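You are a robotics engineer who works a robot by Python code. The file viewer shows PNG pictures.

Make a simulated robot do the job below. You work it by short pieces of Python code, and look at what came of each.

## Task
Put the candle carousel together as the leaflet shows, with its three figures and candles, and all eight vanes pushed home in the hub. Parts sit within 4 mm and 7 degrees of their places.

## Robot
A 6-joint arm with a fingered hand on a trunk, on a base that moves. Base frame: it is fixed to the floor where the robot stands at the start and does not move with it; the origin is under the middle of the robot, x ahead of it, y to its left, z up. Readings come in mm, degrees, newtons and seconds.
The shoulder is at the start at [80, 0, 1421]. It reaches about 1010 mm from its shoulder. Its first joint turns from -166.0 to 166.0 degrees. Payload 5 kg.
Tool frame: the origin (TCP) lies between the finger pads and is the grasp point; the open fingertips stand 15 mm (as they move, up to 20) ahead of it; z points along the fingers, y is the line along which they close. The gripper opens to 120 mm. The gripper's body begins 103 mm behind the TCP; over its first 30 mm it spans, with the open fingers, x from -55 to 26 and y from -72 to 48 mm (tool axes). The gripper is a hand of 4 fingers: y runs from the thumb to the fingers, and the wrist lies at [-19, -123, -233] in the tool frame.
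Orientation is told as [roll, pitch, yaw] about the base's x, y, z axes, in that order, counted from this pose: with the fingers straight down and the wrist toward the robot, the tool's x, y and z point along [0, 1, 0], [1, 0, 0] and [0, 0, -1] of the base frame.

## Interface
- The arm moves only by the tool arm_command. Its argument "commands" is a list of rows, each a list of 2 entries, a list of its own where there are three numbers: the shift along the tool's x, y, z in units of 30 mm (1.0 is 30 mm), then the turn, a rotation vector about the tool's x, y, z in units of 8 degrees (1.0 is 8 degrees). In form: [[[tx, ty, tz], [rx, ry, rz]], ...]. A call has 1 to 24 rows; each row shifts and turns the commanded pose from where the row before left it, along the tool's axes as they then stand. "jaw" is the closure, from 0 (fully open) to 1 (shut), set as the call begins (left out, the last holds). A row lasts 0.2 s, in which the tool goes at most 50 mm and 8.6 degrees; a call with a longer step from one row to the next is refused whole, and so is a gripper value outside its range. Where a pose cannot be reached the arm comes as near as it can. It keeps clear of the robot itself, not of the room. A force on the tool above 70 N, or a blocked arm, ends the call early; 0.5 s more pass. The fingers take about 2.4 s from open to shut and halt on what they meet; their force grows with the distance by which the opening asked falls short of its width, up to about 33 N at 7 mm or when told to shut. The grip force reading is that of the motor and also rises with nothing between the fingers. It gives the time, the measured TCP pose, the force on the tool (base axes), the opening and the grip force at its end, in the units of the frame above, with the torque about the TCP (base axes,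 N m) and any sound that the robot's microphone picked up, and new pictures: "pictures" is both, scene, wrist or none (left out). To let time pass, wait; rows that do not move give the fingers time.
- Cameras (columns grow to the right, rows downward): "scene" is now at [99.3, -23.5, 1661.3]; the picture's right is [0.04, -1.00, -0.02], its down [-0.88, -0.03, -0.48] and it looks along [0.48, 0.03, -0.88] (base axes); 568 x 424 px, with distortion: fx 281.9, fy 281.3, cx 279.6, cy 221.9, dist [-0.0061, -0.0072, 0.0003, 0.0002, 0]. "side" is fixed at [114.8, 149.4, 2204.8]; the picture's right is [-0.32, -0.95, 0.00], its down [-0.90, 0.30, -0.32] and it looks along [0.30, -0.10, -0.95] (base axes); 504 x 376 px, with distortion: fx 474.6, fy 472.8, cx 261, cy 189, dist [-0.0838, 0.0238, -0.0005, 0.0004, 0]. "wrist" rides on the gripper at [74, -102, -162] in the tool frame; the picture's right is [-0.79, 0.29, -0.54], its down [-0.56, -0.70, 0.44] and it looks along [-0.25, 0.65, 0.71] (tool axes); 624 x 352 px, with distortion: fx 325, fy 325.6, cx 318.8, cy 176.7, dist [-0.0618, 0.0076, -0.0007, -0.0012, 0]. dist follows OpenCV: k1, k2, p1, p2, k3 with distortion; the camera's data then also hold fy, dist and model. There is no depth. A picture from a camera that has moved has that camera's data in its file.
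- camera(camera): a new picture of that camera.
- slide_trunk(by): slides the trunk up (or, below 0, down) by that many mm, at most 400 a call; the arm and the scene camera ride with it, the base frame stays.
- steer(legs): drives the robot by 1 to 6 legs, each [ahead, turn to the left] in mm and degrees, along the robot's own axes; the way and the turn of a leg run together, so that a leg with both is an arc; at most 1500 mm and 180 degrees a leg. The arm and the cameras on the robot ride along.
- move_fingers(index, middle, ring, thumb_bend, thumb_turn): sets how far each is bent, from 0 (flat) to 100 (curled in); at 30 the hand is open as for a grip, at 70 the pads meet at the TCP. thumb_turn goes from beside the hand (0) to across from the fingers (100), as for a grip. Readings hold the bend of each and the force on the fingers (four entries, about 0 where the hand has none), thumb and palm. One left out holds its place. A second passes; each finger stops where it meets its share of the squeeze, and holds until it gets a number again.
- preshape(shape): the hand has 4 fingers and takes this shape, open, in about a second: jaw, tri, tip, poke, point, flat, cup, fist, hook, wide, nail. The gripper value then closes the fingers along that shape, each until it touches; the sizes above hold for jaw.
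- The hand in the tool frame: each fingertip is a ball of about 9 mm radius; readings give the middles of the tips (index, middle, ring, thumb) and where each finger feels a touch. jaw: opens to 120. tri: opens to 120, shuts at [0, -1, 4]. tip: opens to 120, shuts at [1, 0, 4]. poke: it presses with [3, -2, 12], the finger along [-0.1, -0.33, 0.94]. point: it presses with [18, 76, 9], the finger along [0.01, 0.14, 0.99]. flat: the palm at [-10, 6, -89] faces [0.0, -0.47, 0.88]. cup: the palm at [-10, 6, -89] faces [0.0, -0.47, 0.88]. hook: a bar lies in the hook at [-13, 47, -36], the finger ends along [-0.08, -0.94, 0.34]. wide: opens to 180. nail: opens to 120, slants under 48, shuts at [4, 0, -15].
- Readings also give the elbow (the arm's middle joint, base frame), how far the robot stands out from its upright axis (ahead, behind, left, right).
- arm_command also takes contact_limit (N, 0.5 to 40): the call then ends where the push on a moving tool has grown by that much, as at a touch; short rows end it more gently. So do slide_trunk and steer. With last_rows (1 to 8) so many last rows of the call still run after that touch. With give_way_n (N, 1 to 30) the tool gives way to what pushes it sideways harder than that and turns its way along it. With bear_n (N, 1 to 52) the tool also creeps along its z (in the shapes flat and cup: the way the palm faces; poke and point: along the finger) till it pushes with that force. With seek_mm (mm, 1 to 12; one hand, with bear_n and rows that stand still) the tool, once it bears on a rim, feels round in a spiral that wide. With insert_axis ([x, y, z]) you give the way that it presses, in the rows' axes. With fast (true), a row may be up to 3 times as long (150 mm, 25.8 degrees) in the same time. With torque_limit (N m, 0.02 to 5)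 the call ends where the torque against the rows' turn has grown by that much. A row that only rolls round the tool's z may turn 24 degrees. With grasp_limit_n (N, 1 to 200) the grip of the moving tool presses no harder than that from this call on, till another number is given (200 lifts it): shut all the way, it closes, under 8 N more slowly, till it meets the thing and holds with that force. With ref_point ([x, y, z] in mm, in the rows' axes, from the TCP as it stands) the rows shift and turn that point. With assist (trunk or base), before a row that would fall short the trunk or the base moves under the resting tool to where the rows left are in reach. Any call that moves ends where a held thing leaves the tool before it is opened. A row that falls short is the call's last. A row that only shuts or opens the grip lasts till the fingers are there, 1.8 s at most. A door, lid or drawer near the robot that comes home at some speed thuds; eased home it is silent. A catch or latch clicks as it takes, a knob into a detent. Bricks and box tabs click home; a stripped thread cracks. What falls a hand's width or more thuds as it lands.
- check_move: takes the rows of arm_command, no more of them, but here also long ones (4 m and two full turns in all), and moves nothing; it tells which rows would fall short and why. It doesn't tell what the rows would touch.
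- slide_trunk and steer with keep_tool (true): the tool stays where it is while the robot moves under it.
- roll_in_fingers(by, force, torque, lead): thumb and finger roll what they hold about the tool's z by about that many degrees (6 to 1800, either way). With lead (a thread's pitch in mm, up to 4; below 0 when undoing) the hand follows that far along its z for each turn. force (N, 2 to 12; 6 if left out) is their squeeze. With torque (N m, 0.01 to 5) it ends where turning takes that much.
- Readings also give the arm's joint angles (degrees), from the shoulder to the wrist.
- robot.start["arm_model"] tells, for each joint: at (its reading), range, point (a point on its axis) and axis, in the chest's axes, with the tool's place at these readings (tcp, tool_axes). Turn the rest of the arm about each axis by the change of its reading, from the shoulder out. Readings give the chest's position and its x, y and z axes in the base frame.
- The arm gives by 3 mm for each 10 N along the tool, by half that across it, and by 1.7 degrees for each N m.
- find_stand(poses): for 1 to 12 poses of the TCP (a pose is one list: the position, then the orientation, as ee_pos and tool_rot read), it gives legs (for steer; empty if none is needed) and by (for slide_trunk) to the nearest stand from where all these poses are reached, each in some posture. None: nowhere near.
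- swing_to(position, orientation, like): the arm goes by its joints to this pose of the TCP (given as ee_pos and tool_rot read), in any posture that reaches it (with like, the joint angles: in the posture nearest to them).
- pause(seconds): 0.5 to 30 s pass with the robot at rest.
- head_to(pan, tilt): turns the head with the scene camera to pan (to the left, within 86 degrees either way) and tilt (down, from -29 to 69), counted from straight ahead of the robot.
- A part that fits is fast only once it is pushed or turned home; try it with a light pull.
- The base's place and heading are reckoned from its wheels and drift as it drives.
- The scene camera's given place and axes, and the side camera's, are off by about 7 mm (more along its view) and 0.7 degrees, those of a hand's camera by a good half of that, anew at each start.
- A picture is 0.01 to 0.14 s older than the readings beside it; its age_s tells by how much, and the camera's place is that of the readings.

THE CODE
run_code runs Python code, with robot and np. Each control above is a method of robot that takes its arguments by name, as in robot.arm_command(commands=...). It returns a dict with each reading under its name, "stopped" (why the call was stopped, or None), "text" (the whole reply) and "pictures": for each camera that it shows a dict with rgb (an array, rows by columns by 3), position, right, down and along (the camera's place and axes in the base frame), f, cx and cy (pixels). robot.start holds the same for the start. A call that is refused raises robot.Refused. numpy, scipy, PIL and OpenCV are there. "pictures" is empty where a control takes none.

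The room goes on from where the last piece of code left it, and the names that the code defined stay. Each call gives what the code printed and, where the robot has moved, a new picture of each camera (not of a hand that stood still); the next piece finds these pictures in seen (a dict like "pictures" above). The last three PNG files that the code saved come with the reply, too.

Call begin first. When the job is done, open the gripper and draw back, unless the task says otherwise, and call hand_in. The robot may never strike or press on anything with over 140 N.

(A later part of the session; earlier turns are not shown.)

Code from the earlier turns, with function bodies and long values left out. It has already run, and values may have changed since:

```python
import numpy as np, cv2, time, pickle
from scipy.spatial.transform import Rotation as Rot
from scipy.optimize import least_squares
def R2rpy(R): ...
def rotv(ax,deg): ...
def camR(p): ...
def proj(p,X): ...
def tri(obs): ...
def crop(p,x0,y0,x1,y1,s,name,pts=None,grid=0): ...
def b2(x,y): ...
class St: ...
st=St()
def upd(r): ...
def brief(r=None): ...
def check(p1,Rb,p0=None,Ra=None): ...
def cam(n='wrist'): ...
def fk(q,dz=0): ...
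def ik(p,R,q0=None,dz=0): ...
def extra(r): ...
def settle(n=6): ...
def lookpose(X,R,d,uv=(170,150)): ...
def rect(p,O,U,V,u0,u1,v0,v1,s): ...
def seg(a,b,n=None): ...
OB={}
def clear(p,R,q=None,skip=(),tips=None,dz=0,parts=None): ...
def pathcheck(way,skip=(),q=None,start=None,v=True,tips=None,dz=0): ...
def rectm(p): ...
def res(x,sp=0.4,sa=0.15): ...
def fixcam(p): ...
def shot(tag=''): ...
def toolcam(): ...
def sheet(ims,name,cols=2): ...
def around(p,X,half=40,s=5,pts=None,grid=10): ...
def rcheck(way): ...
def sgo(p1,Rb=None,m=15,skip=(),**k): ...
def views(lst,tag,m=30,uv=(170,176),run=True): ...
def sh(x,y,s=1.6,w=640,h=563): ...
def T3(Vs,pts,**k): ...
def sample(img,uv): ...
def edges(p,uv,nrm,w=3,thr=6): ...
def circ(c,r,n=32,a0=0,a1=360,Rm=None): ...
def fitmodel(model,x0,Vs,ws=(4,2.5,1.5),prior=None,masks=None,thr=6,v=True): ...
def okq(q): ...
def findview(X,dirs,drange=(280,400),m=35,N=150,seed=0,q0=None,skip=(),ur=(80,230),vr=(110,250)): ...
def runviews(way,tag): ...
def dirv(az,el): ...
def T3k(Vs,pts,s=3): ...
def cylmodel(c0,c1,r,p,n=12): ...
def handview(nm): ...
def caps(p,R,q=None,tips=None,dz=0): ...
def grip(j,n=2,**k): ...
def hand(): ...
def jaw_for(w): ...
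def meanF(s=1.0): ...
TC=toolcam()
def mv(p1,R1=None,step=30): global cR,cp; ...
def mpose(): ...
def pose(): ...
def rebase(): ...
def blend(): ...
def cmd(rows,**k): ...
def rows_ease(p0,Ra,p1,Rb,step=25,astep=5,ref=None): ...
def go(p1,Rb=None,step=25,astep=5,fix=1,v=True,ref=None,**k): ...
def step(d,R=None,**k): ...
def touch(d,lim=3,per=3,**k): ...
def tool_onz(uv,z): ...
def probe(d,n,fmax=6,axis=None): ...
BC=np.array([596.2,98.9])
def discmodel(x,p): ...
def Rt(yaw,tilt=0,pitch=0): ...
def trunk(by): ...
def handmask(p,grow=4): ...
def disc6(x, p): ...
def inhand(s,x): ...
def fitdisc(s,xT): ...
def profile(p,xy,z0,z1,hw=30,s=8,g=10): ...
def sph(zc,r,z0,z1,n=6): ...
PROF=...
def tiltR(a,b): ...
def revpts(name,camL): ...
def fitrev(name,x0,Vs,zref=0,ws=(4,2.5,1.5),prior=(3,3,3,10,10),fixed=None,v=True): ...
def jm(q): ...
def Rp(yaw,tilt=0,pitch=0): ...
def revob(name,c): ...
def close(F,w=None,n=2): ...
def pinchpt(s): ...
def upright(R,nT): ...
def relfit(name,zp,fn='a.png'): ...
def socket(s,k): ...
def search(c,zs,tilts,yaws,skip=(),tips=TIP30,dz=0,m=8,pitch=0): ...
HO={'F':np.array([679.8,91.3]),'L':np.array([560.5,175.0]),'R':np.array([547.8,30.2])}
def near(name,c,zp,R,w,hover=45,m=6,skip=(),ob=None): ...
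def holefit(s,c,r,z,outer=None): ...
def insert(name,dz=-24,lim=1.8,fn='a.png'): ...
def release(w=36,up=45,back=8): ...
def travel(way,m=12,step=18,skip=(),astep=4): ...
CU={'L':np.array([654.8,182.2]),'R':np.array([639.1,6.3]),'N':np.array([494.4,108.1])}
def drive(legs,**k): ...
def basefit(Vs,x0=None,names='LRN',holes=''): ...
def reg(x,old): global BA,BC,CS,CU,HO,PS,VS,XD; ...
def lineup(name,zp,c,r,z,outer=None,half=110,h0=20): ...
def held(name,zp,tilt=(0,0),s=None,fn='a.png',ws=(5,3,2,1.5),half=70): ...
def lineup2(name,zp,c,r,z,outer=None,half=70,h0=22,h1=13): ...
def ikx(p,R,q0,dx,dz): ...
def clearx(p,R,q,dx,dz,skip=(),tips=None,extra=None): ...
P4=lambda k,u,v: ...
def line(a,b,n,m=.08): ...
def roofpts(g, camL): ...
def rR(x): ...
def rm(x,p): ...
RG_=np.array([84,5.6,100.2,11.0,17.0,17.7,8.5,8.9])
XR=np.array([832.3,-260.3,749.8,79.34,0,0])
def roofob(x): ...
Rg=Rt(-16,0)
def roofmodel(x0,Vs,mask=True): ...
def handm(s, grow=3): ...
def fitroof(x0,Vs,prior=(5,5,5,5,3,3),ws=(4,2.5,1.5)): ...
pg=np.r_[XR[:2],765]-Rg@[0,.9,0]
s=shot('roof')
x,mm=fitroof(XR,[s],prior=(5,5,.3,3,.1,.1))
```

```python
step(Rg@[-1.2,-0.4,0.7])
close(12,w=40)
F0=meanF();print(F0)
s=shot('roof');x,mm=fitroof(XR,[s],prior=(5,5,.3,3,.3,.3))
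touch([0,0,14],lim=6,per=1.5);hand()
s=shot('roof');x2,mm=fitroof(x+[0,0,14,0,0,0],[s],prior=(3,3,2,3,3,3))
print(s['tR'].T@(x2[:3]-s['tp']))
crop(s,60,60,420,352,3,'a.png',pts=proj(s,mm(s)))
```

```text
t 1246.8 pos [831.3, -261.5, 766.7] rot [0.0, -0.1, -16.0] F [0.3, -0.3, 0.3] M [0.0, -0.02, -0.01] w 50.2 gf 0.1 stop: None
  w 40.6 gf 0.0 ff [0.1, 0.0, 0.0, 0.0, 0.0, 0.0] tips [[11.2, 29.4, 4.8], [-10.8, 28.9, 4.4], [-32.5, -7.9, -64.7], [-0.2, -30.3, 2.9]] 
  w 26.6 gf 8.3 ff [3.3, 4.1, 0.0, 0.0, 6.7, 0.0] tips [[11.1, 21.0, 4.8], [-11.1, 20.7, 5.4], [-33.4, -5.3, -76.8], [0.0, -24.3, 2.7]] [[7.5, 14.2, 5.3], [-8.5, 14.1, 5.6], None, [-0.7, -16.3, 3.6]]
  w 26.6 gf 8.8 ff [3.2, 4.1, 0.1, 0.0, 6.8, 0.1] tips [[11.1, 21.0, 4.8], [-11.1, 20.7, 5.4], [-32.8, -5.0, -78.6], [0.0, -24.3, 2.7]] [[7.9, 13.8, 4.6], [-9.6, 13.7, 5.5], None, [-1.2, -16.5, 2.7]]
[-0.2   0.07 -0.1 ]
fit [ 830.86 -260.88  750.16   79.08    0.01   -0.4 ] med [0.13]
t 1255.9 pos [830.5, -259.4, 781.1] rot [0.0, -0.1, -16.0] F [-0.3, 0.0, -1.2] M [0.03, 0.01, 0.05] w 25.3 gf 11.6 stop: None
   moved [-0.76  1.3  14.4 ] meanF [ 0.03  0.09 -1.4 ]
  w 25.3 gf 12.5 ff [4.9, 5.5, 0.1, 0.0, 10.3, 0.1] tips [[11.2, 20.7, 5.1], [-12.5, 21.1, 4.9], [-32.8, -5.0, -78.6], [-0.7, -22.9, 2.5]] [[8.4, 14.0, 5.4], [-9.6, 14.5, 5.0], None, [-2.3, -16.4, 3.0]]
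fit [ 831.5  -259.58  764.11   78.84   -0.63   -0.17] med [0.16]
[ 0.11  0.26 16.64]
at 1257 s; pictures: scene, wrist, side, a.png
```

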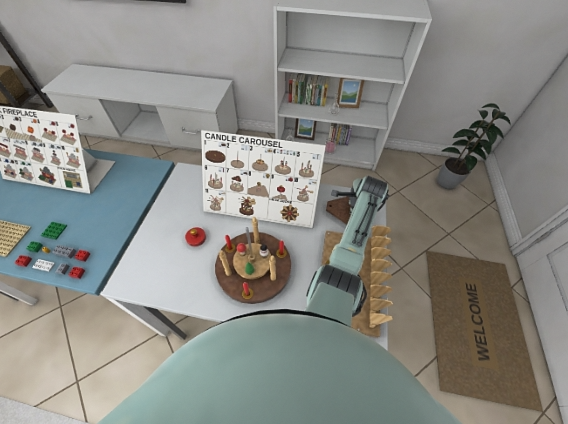

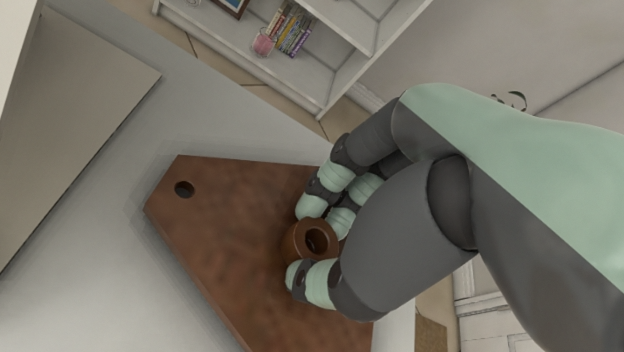

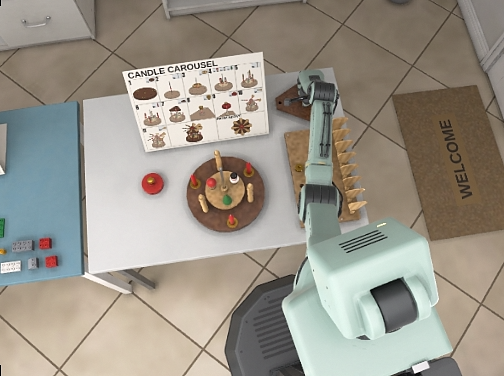

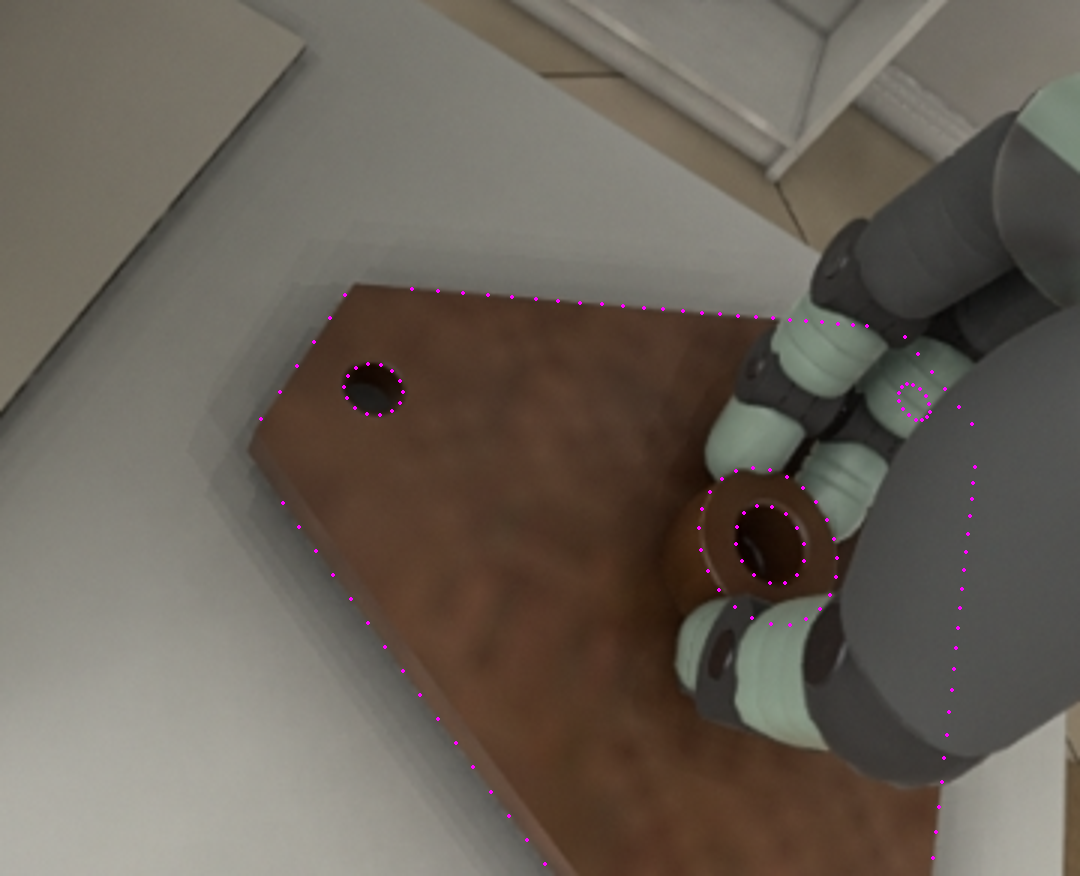

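```python
def setheld(s,x):
    st.hR=s['tR'].T@rR(x);st.hp=s['tR'].T@(x[:3]-s['tp'])
def heldx(p,R):
    Rm=R@st.hR;e=Rot.from_matrix(Rm)
    n=Rm[:,2];a=-np.degrees(np.arcsin(n[1]));b=np.degrees(np.arcsin(n[0]));Z=tiltR(a,b).T@Rm
    return np.r_[p+R@st.hp,np.degrees(np.arctan2(Z[1,0],Z[0,0])),a,b]
setheld(s,x2)
def heldclear(way,cloudT,skip=()):
    p0,Ra=pose();out=[]
    from scipy.spatial import cKDTree
    for p1,Rb in way:
        p1=np.array(p1,float);rv=Rot.from_matrix(Ra.T@Rb).as_rotvec();best=(1e9,'')
        for t in np.linspace(0,1,25):
            X=p0+t*(p1-p0)+cloudT@(Ra@Rot.from_rotvec(rv*t).as_matrix()).T;K_=cKDTree(X)
            for k,Y in OB.items():
                if k in skip: continue
                d=K_.query(Y)[0].min()
                if d<best[0]:best=(round(d,1),k)
        out.append(best);p0,Ra=p1,Rb
    print('held clear',out);return out
Xr_,_=roofpts(RG_,np.array([0,0,300.]));Xr_=np.vstack([Xr_,Xr_*[.6,.6,0]-[0,0,9],Xr_*[1,1,0]-[0,0,9],Xr_*[.3,.3,0]-[0,0,9]]);cloud=Xr_@st.hR.T+st.hp
way=[([825,-255,940],Rg)]
heldclear(way,cloud);travel(way,m=20,step=12);hand()
Rq=Rt(19.5,0)
for dx in (0,-60,-130):
  for dz in (0,60,120,180):
    o=[]
    for z in (1022,921):
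        q,e=ikx(np.r_[BC,z],Rq,np.array([0,20,0,100,0,-70,0.]),dx,dz);o.append('e %.0f jm %.0f %s'%(e,jm(q),np.round(q)))
    print(dx,dz,o)
```

```text
held clear [(np.float64(33.5), 'leaf')]
[ 825. -255.  940.] [  0.   0. -16.] clear (52.2, 'f0', 'table') ikerr 0.0 jump 5 [ 23.05  37.29   0.    79.78   4.65 -79.79  -6.62]
t 1261.8 pos [826.1, -253.6, 940.2] rot [0.0, -0.1, -16.0] F [-0.3, 0.3, -1.9] M [0.03, 0.03, 0.01] w 25.3 gf 11.7 stop: None
  w 25.3 gf 11.7 ff [4.8, 5.9, 0.0, 0.0, 10.0, 0.0] tips [[11.2, 20.7, 5.1], [-12.5, 21.1, 4.9], [-32.8, -5.0, -78.6], [-0.7, -22.9, 2.5]] [[7.5, 14.0, 4.9], [-10.5, 15.0, 4.4], None, [-2.0, -16.0, 2.2]]
0 0 ['e 0 jm -2 [  -7.   15.    0.  137.    8. -115.   -7.]', 'e 0 jm 11 [ -7.   3.   0. 130.   7. -96.  -9.]']
0 60 ['e 0 jm 9 [  -7.    7.    0.  133.    8. -104.   -8.]', 'e 0 jm 7 [ -7.  -1.   0. 123.   7. -85. -11.]']
0 120 ['e 0 jm 10 [ -7.   2.   0. 128.   7. -92. -10.]', 'e 0 jm 4 [ -7.  -4.   0. 116.   8. -75. -12.]']
0 180 ['e 0 jm 6 [ -7.  -2.   0. 121.   7. -82. -11.]', 'e 0 jm 2 [ -7.  -6.   0. 107.   8. -64. -14.]']
-60 0 ['e 0 jm 2 [  -6.   21.    0.  127.    9. -111.   -8.]', 'e 0 jm 19 [ -6.  11.   0. 120.   8. -94. -10.]']
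-60 60 ['e 0 jm 12 [  -6.   14.    0.  123.    8. -101.   -9.]', 'e 0 jm 15 [ -6.   7.   0. 114.   8. -84. -12.]']
-60 120 ['e 0 jm 17 [ -6.   9.   0. 118.   8. -91. -11.]', 'e 0 jm 12 [ -6.   4.   0. 107.   8. -74. -13.]']
-60 180 ['e 0 jm 14 [ -6.   6.   0. 112.   8. -81. -12.]', 'e 0 jm 11 [ -6.   3.   0.  98.   9. -64. -15.]']
-130 0 ['e 0 jm 8 [  -5.   28.    0.  114.    9. -105.   -9.]', 'e 0 jm 23 [ -5.  19.   0. 107.   9. -90. -12.]']
-130 60 ['e 0 jm 17 [ -5.  22.   0. 110.   9. -96. -11.]', 'e 0 jm 24 [ -5.  16.   0. 102.   9. -81. -13.]']
-130 120 ['e 0 jm 26 [ -5.  18.   0. 106.   9. -87. -12.]', 'e 0 jm 21 [ -5.  13.   0.  94.   9. -71. -15.]']
-130 180 ['e 0 jm 23 [ -5.  15.   0.  99.   9. -78. -14.]', 'e 0 jm 21 [ -5.  13.   0.  85.  10. -62. -16.]']
at 1262 s; pictures: scene, wrist, side
```

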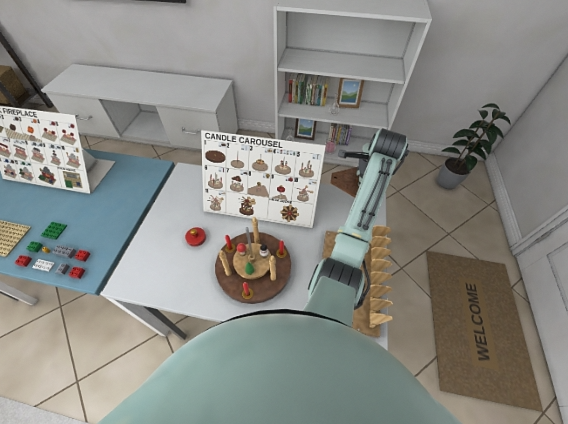

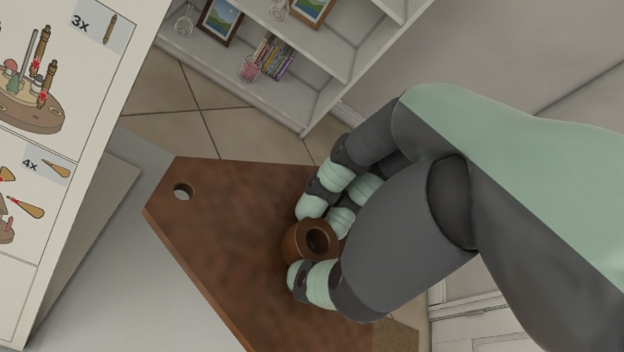

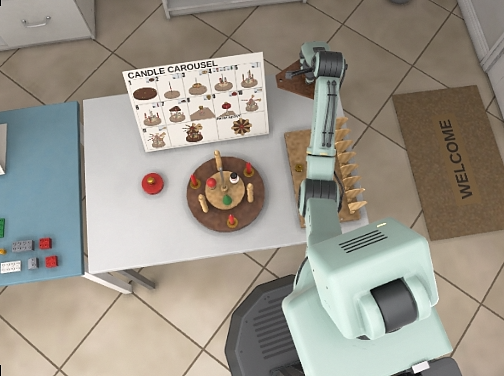

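```python
def trunkride(by):
    r=upd(robot.slide_trunk(by=by));extra(r);settle();rebase();brief();print(st.r['chest position'],st.r['joint angles'])
trunkride(80)
drive([[-130,0]]);hand()
s=shot('roof');x,mm=fitroof(heldx(s['tp'],s['tR']),[s],prior=(2,2,1,3,3,3));print(s['tR'].T@(x[:3]-s['tp']));setheld(s,x)
way=[([640,-120,1035],Rt(5,0)),([*BC,1035],Rq)]
heldclear(way,cloud);pathcheck(way)
```

```text
t 1264.5 pos [825.0, -253.4, 1020.8] rot [0.0, 0.0, -16.0] F [0.8, 0.2, -1.3] M [-0.02, 0.02, 0.02] w 25.4 gf 12.1 stop: None
[75.4, -1.3, 1442.3] [23.0, 37.2, 0.0, 79.7, 4.7, -79.7, -6.6]
t 1270.1 pos [694.1, -257.8, 1021.1] rot [0.2, 0.1, -16.2] F [0.6, -0.5, -1.3] M [0.05, -0.02, 0.03] w 25.4 gf 12.0 stop: None
[-66.6, -1.1, -0.9] [23.1, 37.1, 0.0, 79.8, 4.7, -79.7, -6.7]
  w 25.4 gf 12.0 ff [4.9, 5.7, 0.0, 0.1, 9.6, 0.0] tips [[11.2, 20.7, 5.1], [-10.5, 20.6, 4.7], [-32.8, -5.0, -78.6], [-0.7, -22.9, 2.5]] [[8.6, 13.9, 5.0], [-8.4, 14.5, 5.3], None, [-0.9, -16.0, 3.5]]
fit [ 694.87 -258.76 1003.26   79.21    0.45    0.2 ] med [0.14]
[ 0.23  0.18 16.83]
held clear [(np.float64(114.6), 'vane5'), (np.float64(25.6), 'rod')]
[ 640. -120. 1035.] [0. 0. 5.] clear (135.7, 'f1', 'vane7') ikerr 0.0 jump 5 [ 15.81  27.57   0.   100.17  12.67 -92.11 -16.89]
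[ 597.04   98.23 1035.  ] [ 0.   0.  19.5] clear (42.9, 'f0', 'rod') ikerr 0.0 jump 3 [ -5.96  21.59   0.   110.26   8.3  -95.18 -10.71]
at 1270 s; pictures: scene, wrist, side
```

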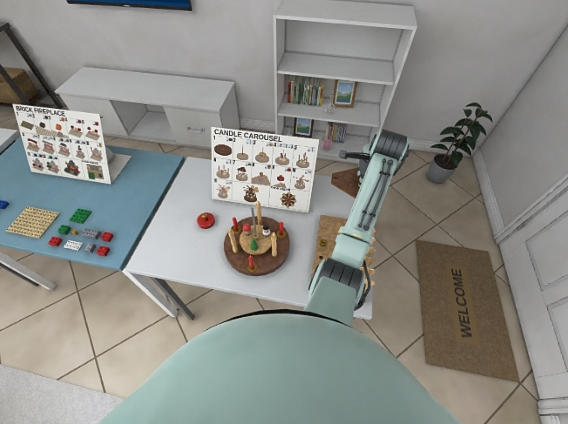

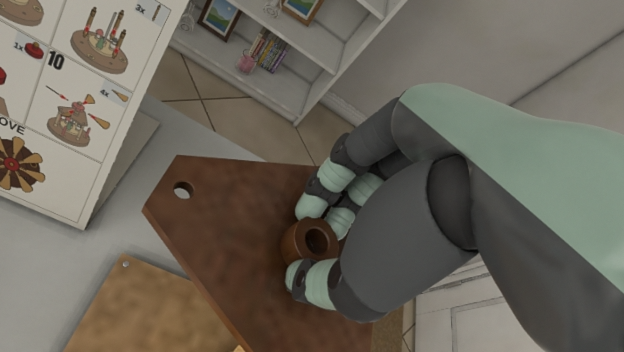

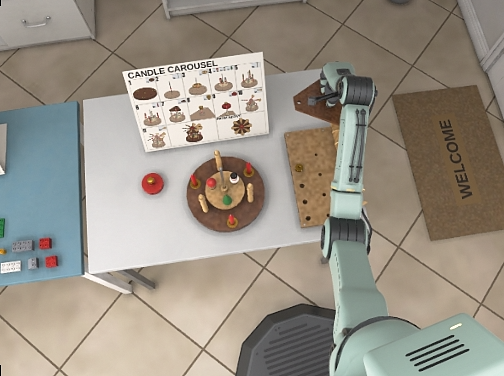

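```python
W=[]
for p,R in (([640,-120,1035],Rt(5,0)),([560,-70,1035],Rt(19.5,0)),([560,10,1035],Rq)):
    heldclear([(p,R)],cloud);sgo(p,R,m=25,fix=0,step=15,astep=3,v=False);W.append(shot('carry'))
pts=np.vstack([circ([*CU[k],766],17,16)[0] for k in CU]+[circ([*HO[k],912],4.95,10)[0] for k in HO]+[circ([*BC,980.5],4,10)[0]])
sheet([crop(s,0,0,420,352,2.2,None,pts=proj(s,pts)) for s in W],'a.png')
```

```text
held clear [(np.float64(114.6), 'vane5')]
held clear [(np.float64(94.3), 'rod')]
held clear [(np.float64(37.9), 'rod')]
at 1281 s; pictures: scene, wrist, side, a.png
```

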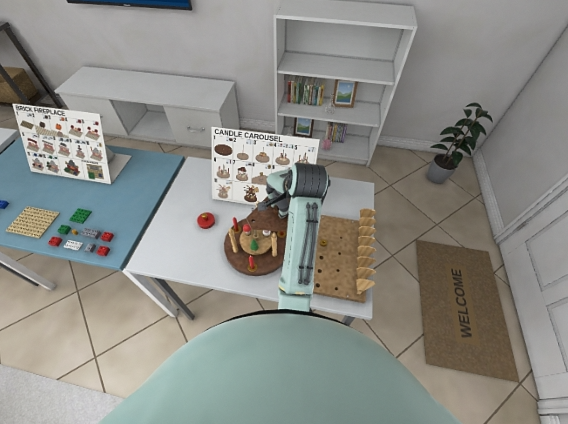

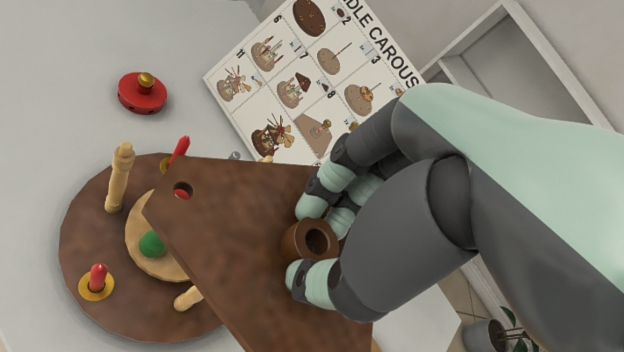

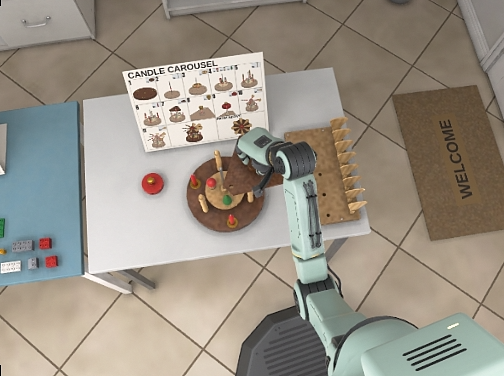

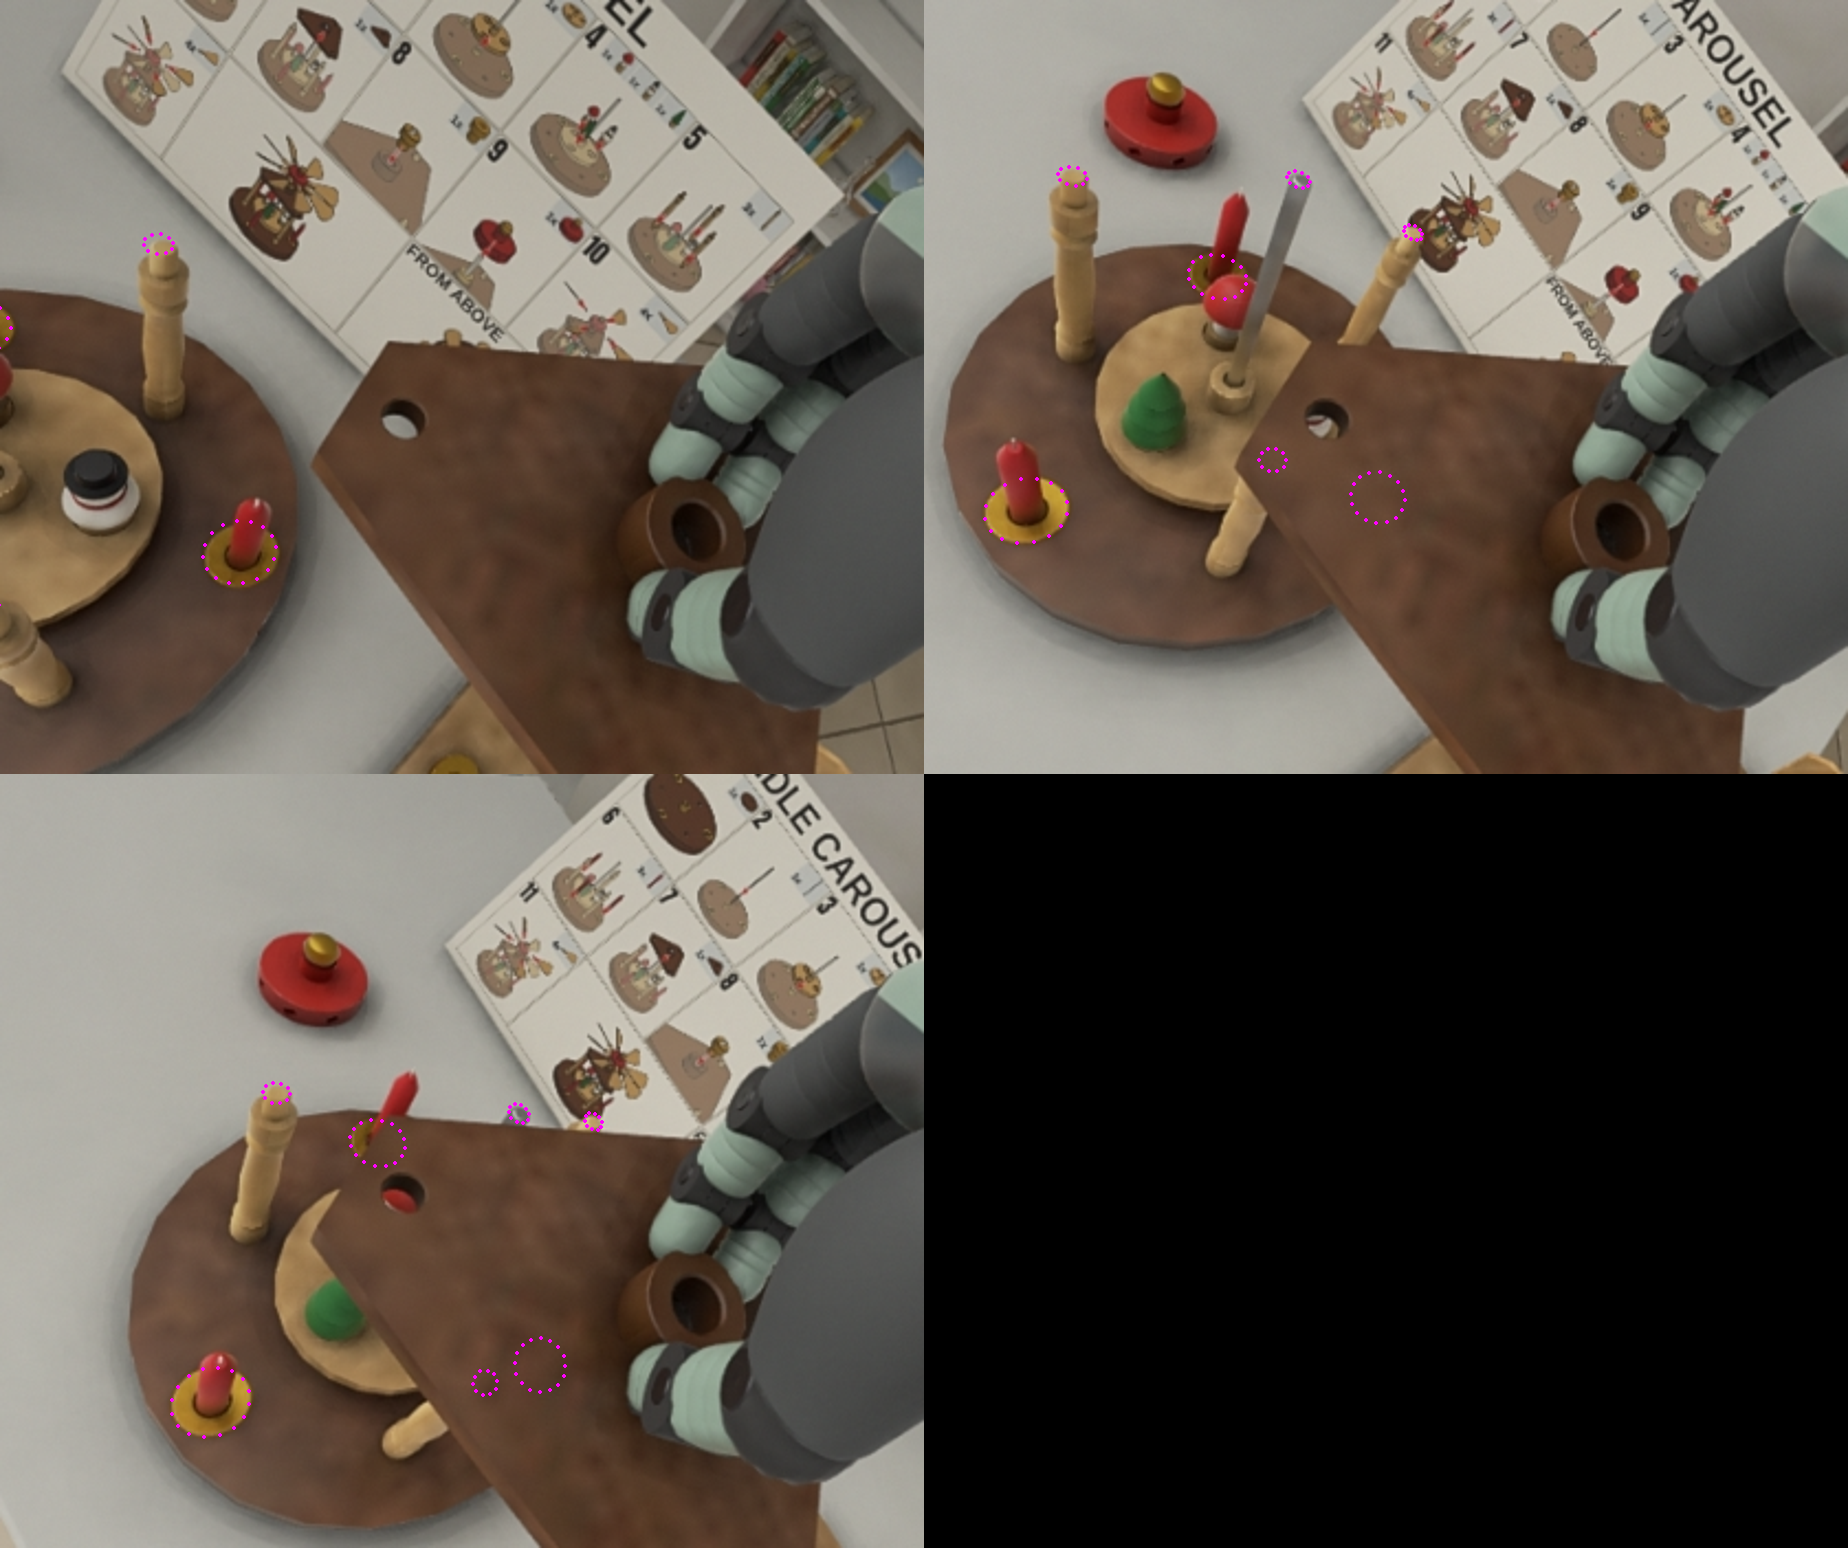

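```python
def roofmask(s,x=None):
    x=heldx(s['tp'],s['tR']) if x is None else x
    M=handm(s);hd,hr,cR,ca,br,bh,ir,th=RG_
    P=np.array([cR*np.array([np.cos(a),np.sin(a),0])+[0,0,z] for k in range(3) for a in np.radians([120*k-ca,120*k+ca]) for z in (0,-th)])@rR(x).T+x[:3]
    Pc=(P-s['position'])@camR(s);uv=Pc[:,:2]/Pc[:,2:]*325+[s['cx'],s['cy']];inn=(np.abs(uv-[312,176])<[330,200]).all(1);uv[inn]=proj(s,P[inn])
    Q=np.zeros_like(M);cv2.fillConvexPoly(Q,cv2.convexHull(np.int32(uv)),1);Q=cv2.dilate(Q,np.ones((9,9),np.uint8));return M*(1-Q)
def fitmodelm(model,x0,Vs,Ms,ws=(4,2.5,1.5),prior=None,thr=6,v=True):
    x=np.array(x0,float);x0=x.copy()
    for w in ws:
        D=[]
        for p,M in zip(Vs,Ms):
            X,T=model(x,p);uv=proj(p,X);t=proj(p,X+T*.1)-uv;t/=np.linalg.norm(t,axis=1)[:,None]+1e-12;n=np.c_[t[:,1],-t[:,0]]
            e,ok=edges(p,uv,n,w,thr)
            if M is not None: ok&=M[np.clip(uv[:,1].astype(int),0,351),np.clip(uv[:,0].astype(int),0,623)]>0
            D.append((e,n,ok))
        def f(x,split=False):
            o=[((proj(p,model(x,p)[0])-e)*n).sum(1)[ok] for p,(e,n,ok) in zip(Vs,D)]
            if split:return o
            if prior is not None:o.append((x-x0)/np.array(prior,float)*.3)
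            return np.concatenate(o)
        x=least_squares(f,x,loss='soft_l1',f_scale=.4).x
    if v:print('fit',x,'med',[(round(float(np.median(np.abs(a))),2),len(a)) if len(a) else None for a in f(x,True)])
    return x
def topsm(x,p):
    M=[]
    for k in (-60,60,180):
        a=np.radians(x[2]+k);M.append(circ([x[0]+84*np.cos(a),x[1]+84*np.sin(a),x[3]],4.7,14))
    for k in (0,120,240):
        a=np.radians(x[2]+k);M.append(circ([x[0]+102.1*np.cos(a),x[1]+102.1*np.sin(a),766.4],17,30))
    return np.vstack([a[0] for a in M]),np.vstack([a[1] for a in M])
xb=fitmodelm(topsm,[*BC,BA,912],W,[roofmask(s) for s in W],ws=(3,2,1.5))
print(BC,BA)
sheet([around(W[i],[*HO[k],905],22,10,pts=topsm(xb,None)[0],grid=5) for i,k in ((0,'F'),(1,'L'),(1,'F'),(2,'L'))]+[around(W[i],[*BC,978],22,10,pts=circ([*xb[:2],980.5],4,12)[0],grid=5) for i in (1,2)],'a.png',3)
print(PROF['post'])
```

```text
fit [597.21  97.39  54.35 911.15] med [(0.61, 43), (0.22, 63), (0.32, 48)]
[597.04  98.23] 54.78253783141255
[(0, 4.1), (1, 4.95), (15.9, 4.95), (16, 9), (29, 9), (35, 6.8), (39, 8.8), (44, 7.4), (81, 8.3), (119, 7.3), (123.5, 8.8), (128, 6.7), (133, 9), (146.4, 9), (146.5, 4.95), (161.5, 4.95), (162.4, 4.1)]
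at 1281 s; pictures: a.png
```

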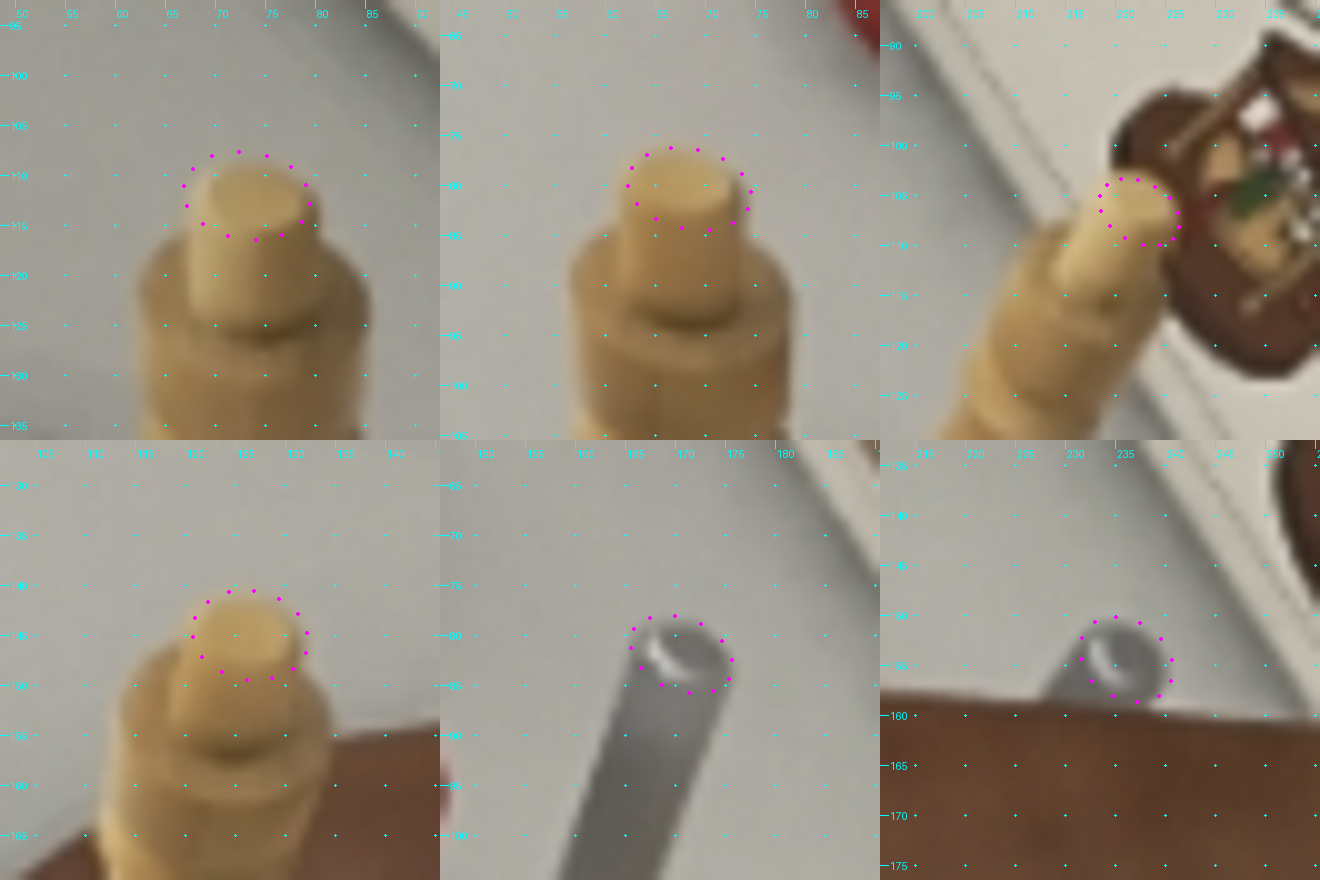

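```python
reg(xb[:3],[*BC,BA])
xs=[]
for s in W:
    x,mm=fitroof(heldx(s['tp'],s['tR']),[s],prior=(2,2,.5,3,1,1));xs.append(np.r_[s['tR'].T@(x[:3]-s['tp']),Rot.from_matrix(st.hR.T@s['tR'].T@rR(x)).as_rotvec(degrees=True)])
print(np.array(xs));xm=np.mean(xs,0);st.hp=xm[:3];st.hR=st.hR@Rot.from_rotvec(xm[3:],degrees=True).as_matrix()
def roofpose(c,z,yaw):
    R=rotv([0,0,1],yaw)@st.hR.T;return np.r_[c[:2],z]-R@st.hp,R
p,R=roofpose(BC,1012,BA+60);print(p,R2rpy(R))
go(p,R,step=12,astep=3)
p,R=roofpose(BC,995,BA+60);go(p,R,step=6)
s=shot('roof');x,mm=fitroof(heldx(s['tp'],s['tR']),[s],prior=(2,2,.5,3,1,1))
touch([0,0,-36],lim=2,per=1.5)
s=shot('roof');x,mm=fitroof(heldx(s['tp'],s['tR']),[s],prior=(2,2,.5,3,1,1))
crop(s,60,60,420,352,3,'a.png',pts=proj(s,np.vstack([mm(s),topsm(xb,None)[0],circ([*BC,980.5],4,12)[0]])))
```

```text
fit [ 640.83 -119.74 1017.97  100.23   -0.04    0.33] med [0.18]
fit [ 561.62  -68.41 1016.4   115.06    0.02    0.5 ] med [0.14]
fit [ 560.71   11.36 1015.94  115.51    0.04    0.66] med [0.17]
[[ 0.22  0.17 16.78  0.06  0.11  0.15]
 [ 0.27  0.09 16.74  0.3  -0.25  0.4 ]
 [ 0.23  0.06 16.77  0.33 -0.3   0.46]]
[ 597.02   97.18 1028.76] [-0.32 -0.48 18.56]
t 1285.3 pos [596.5, 98.2, 1027.0] rot [-0.5, -0.8, 18.6] F [-0.8, 0.5, -1.9] M [0.03, 0.01, 0.0] w 25.5 gf 11.9 stop: None
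t 1288.9 pos [599.0, 98.7, 1009.7] rot [-0.2, -0.2, 18.6] F [-0.2, 0.1, -2.3] M [0.01, -0.01, -0.03] w 25.6 gf 12.2 stop: None
fit [599.44  98.45 992.57 114.57  -0.71  -0.65] med [0.14]
t 1294.0 pos [597.7, 99.3, 973.5] rot [-0.2, -0.1, 18.6] F [0.2, -0.1, -1.6] M [0.01, 0.0, 0.04] w 26.0 gf 12.3 stop: None
   moved [  0.22   1.72 -37.27] meanF [-0.16 -0.11 -1.34]
fit [598.26  97.91 956.78 115.13  -0.79  -1.25] med [0.17]
at 1295 s; pictures: scene, wrist, side, a.png
```

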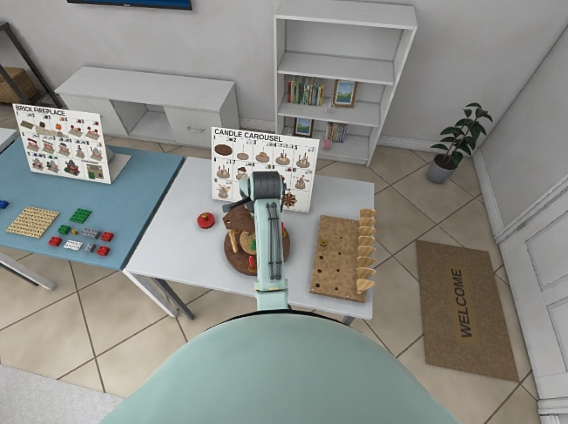

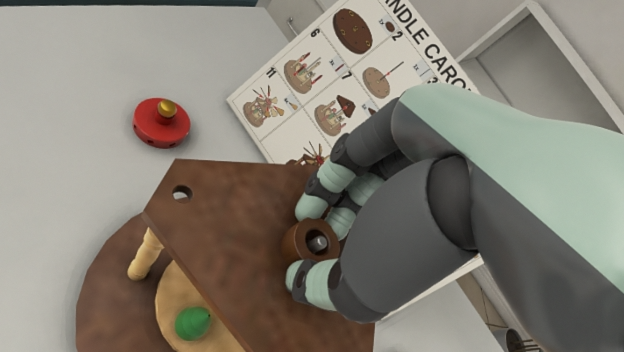

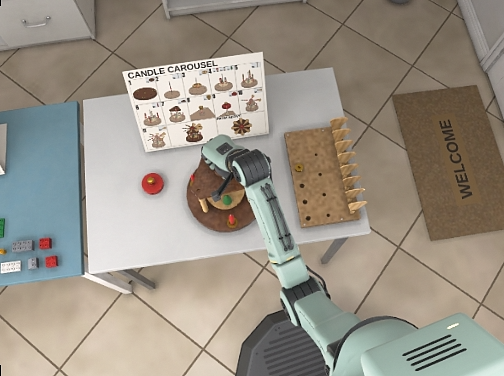

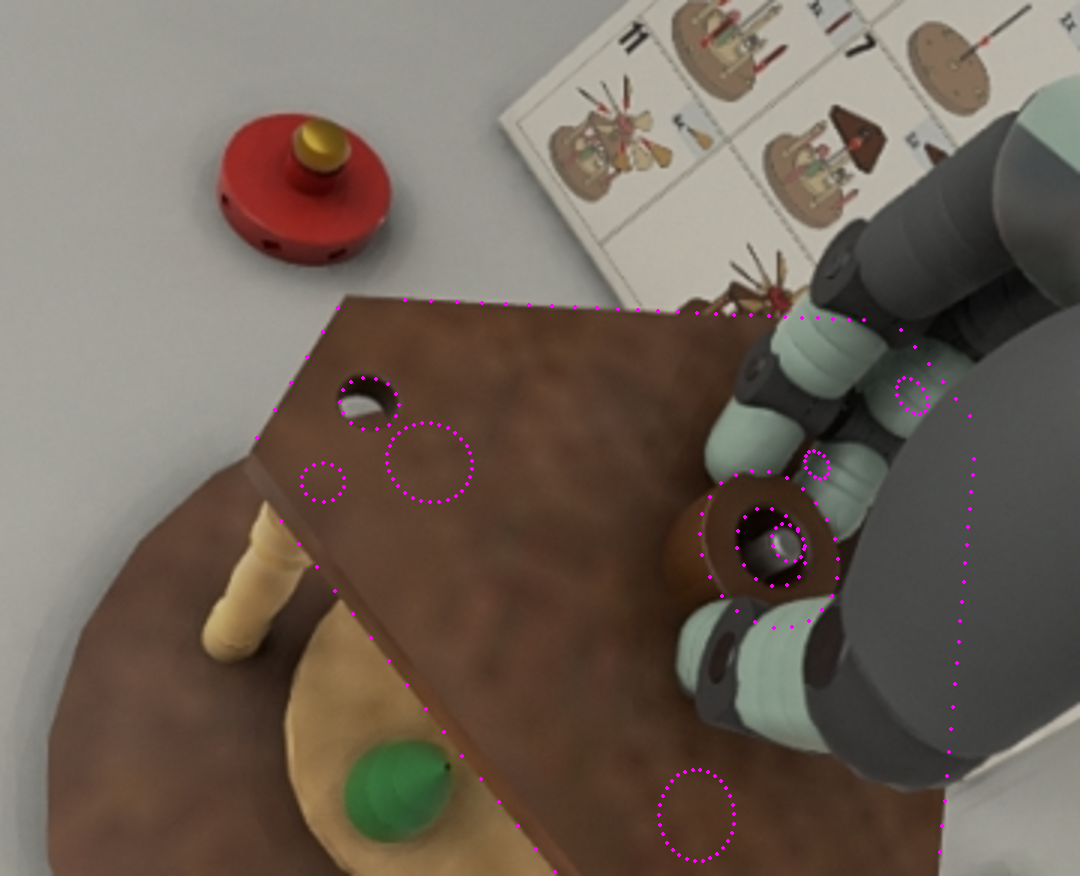

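```python
def inh(s,x): return np.r_[s['tR'].T@(x[:3]-s['tp']),Rot.from_matrix(st.hR.T@s['tR'].T@rR(x)).as_rotvec(degrees=True)]
print(inh(s,x))
touch([0,0,-30],lim=2,per=1.5)
s=shot('roof');x,mm=fitroof(heldx(s['tp'],s['tR']),[s],prior=(2,2,.5,3,2,2));print(inh(s,x))
crop(s,60,100,420,352,3,'a.png',pts=proj(s,np.vstack([mm(s),topsm(xb,None)[0],circ([*BC,980.5],4,12)[0]])))
sheet([around(s,x[:3]+rR(x)@[84,0,0],22,14,pts=np.vstack([mm(s),topsm(xb,None)[0]]),grid=5),around(s,x[:3]+[0,0,30],40,8,pts=np.vstack([mm(s),circ([*BC,980.5],4,12)[0]]),grid=5)],'b.png')
```

```text
[-0.5   0.05 16.8  -1.13  1.35  0.76]
t 1299.3 pos [599.2, 98.4, 944.0] rot [-0.2, -0.2, 18.6] F [-0.5, 0.1, -1.2] M [0.03, -0.03, 0.04] w 24.0 gf 12.0 stop: None
   moved [  1.62   0.72 -30.97] meanF [ 0.08  0.06 -1.3 ]
fit [599.5   98.1  927.48 115.49   0.6   -0.46] med [0.18]
[-0.17  0.34 17.13 -0.97 -0.24  1.13]
at 1300 s; pictures: scene, wrist, side, a.png, b.png
```

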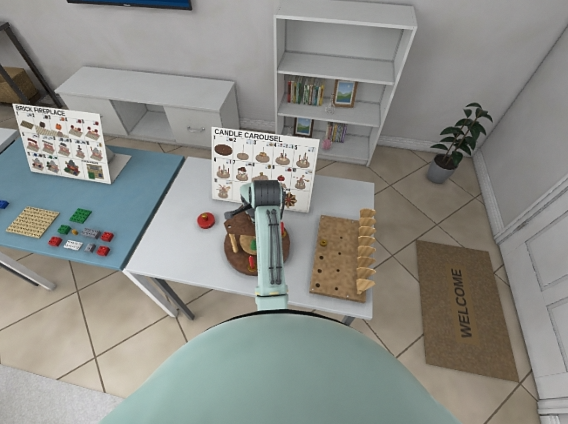

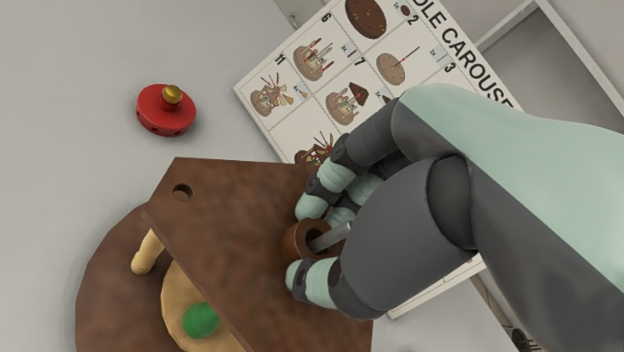

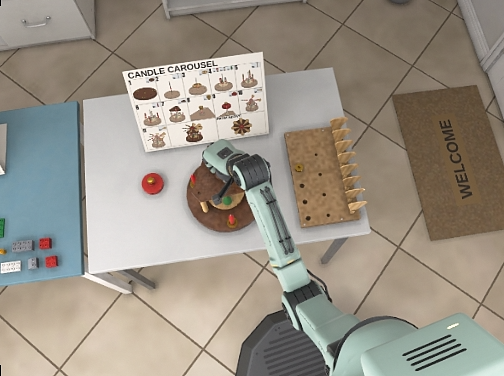

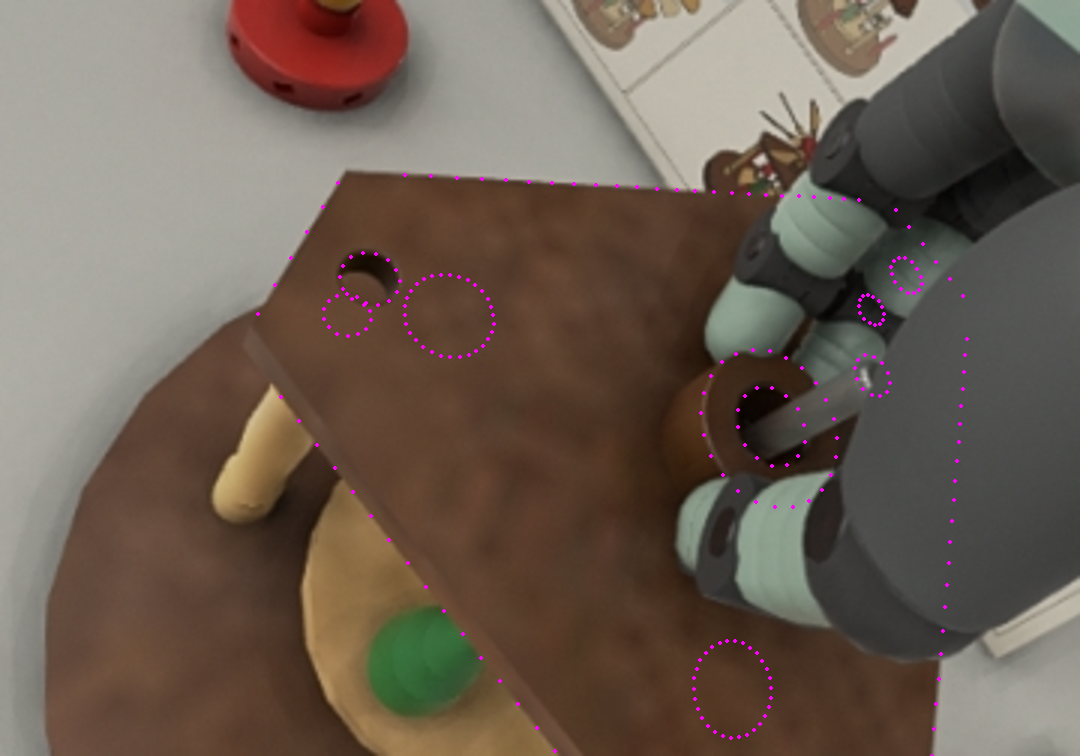

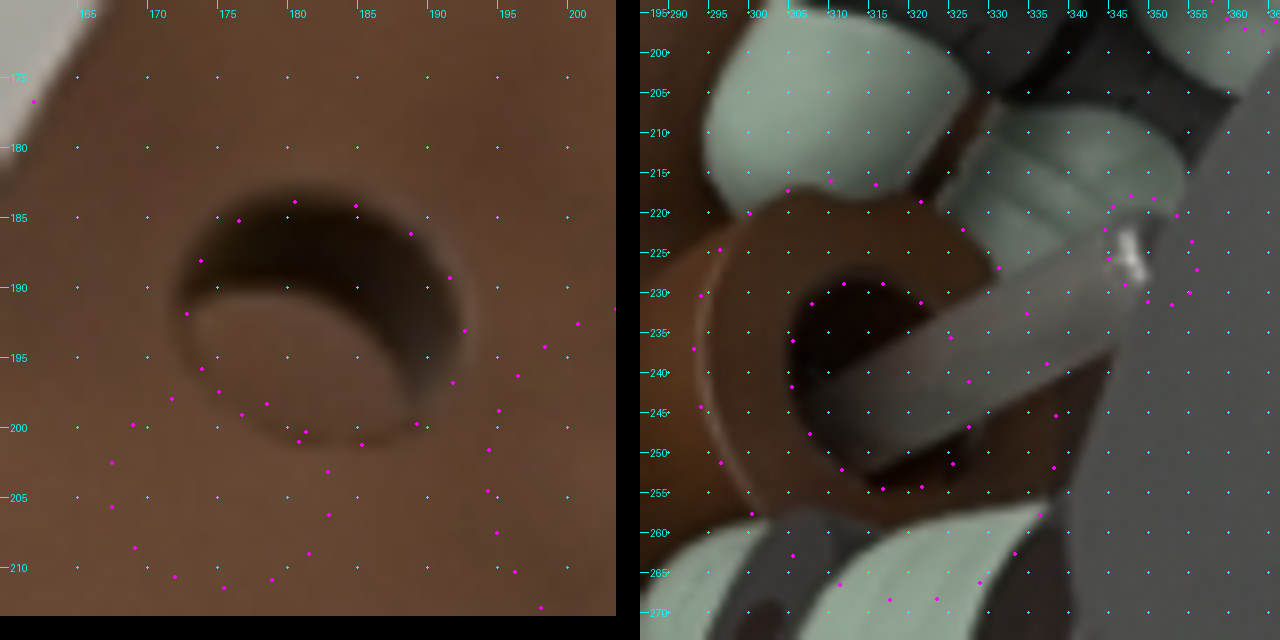

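```python
def roofshot(pri=(1.5,1.5,.4,3,2,2)):
    s=shot('roof');x0=heldx(s['tp'],s['tR'])
    m=roofmodel(x0,[s]);x=fitmodelm(m,x0,[s],[handm(s)],ws=(3,2,1.2),prior=pri,thr=14)
    print('inhand',inh(s,x));return s,x,(lambda p:m(x,p)[0])
s,x,mm=roofshot();setheld(s,x)
rebase()
p,R=roofpose(BC,924.5,BA+60);print(p-pose()[0],R2rpy(R))
go(p,R,step=2,astep=1)
s,x,mm=roofshot()
def showroof(s,x,mm,fn='b.png'):
    pin=np.vstack([circ([*HO['L'],911.6],4.1,16)[0]])
    hb=circ(x[:3]+rR(x)@[84,0,-8.9],5.6,30)[0]
    sheet([around(s,x[:3]+rR(x)@[84,0,-4],22,14,pts=np.vstack([mm(s),pin,hb]),grid=5),around(s,x[:3]+[0,0,30],40,8,pts=np.vstack([mm(s),seg([*BC,930],[*BC,980.5],12)]),grid=5),
      around(s,[*HO['L'],790],40,8,pts=np.vstack([mm(s),circ([*HO['L'],765.5],9,16)[0]]),grid=5)],fn,3)
showroof(s,x,mm)
```

```text
fit [599.51  98.1  927.51 115.36   0.45  -0.63] med [(0.16, 58)]
inhand [-0.17  0.35 17.11 -1.06 -0.03  1.  ]
[-2.36 -0.77 -2.49] [-0.46  0.57 17.56]
t 1302.8 pos [595.6, 96.7, 941.8] rot [-0.7, 0.6, 17.5] F [0.1, -1.2, -0.9] M [0.03, 0.02, 0.02] w 24.1 gf 12.0 stop: None
fit [596.93  96.85 924.48 113.78  -0.31   0.22] med [(0.18, 62)]
inhand [ 0.19  0.52 16.98  0.24  0.   -0.47]
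at 1303 s; pictures: scene, wrist, side, b.png
```

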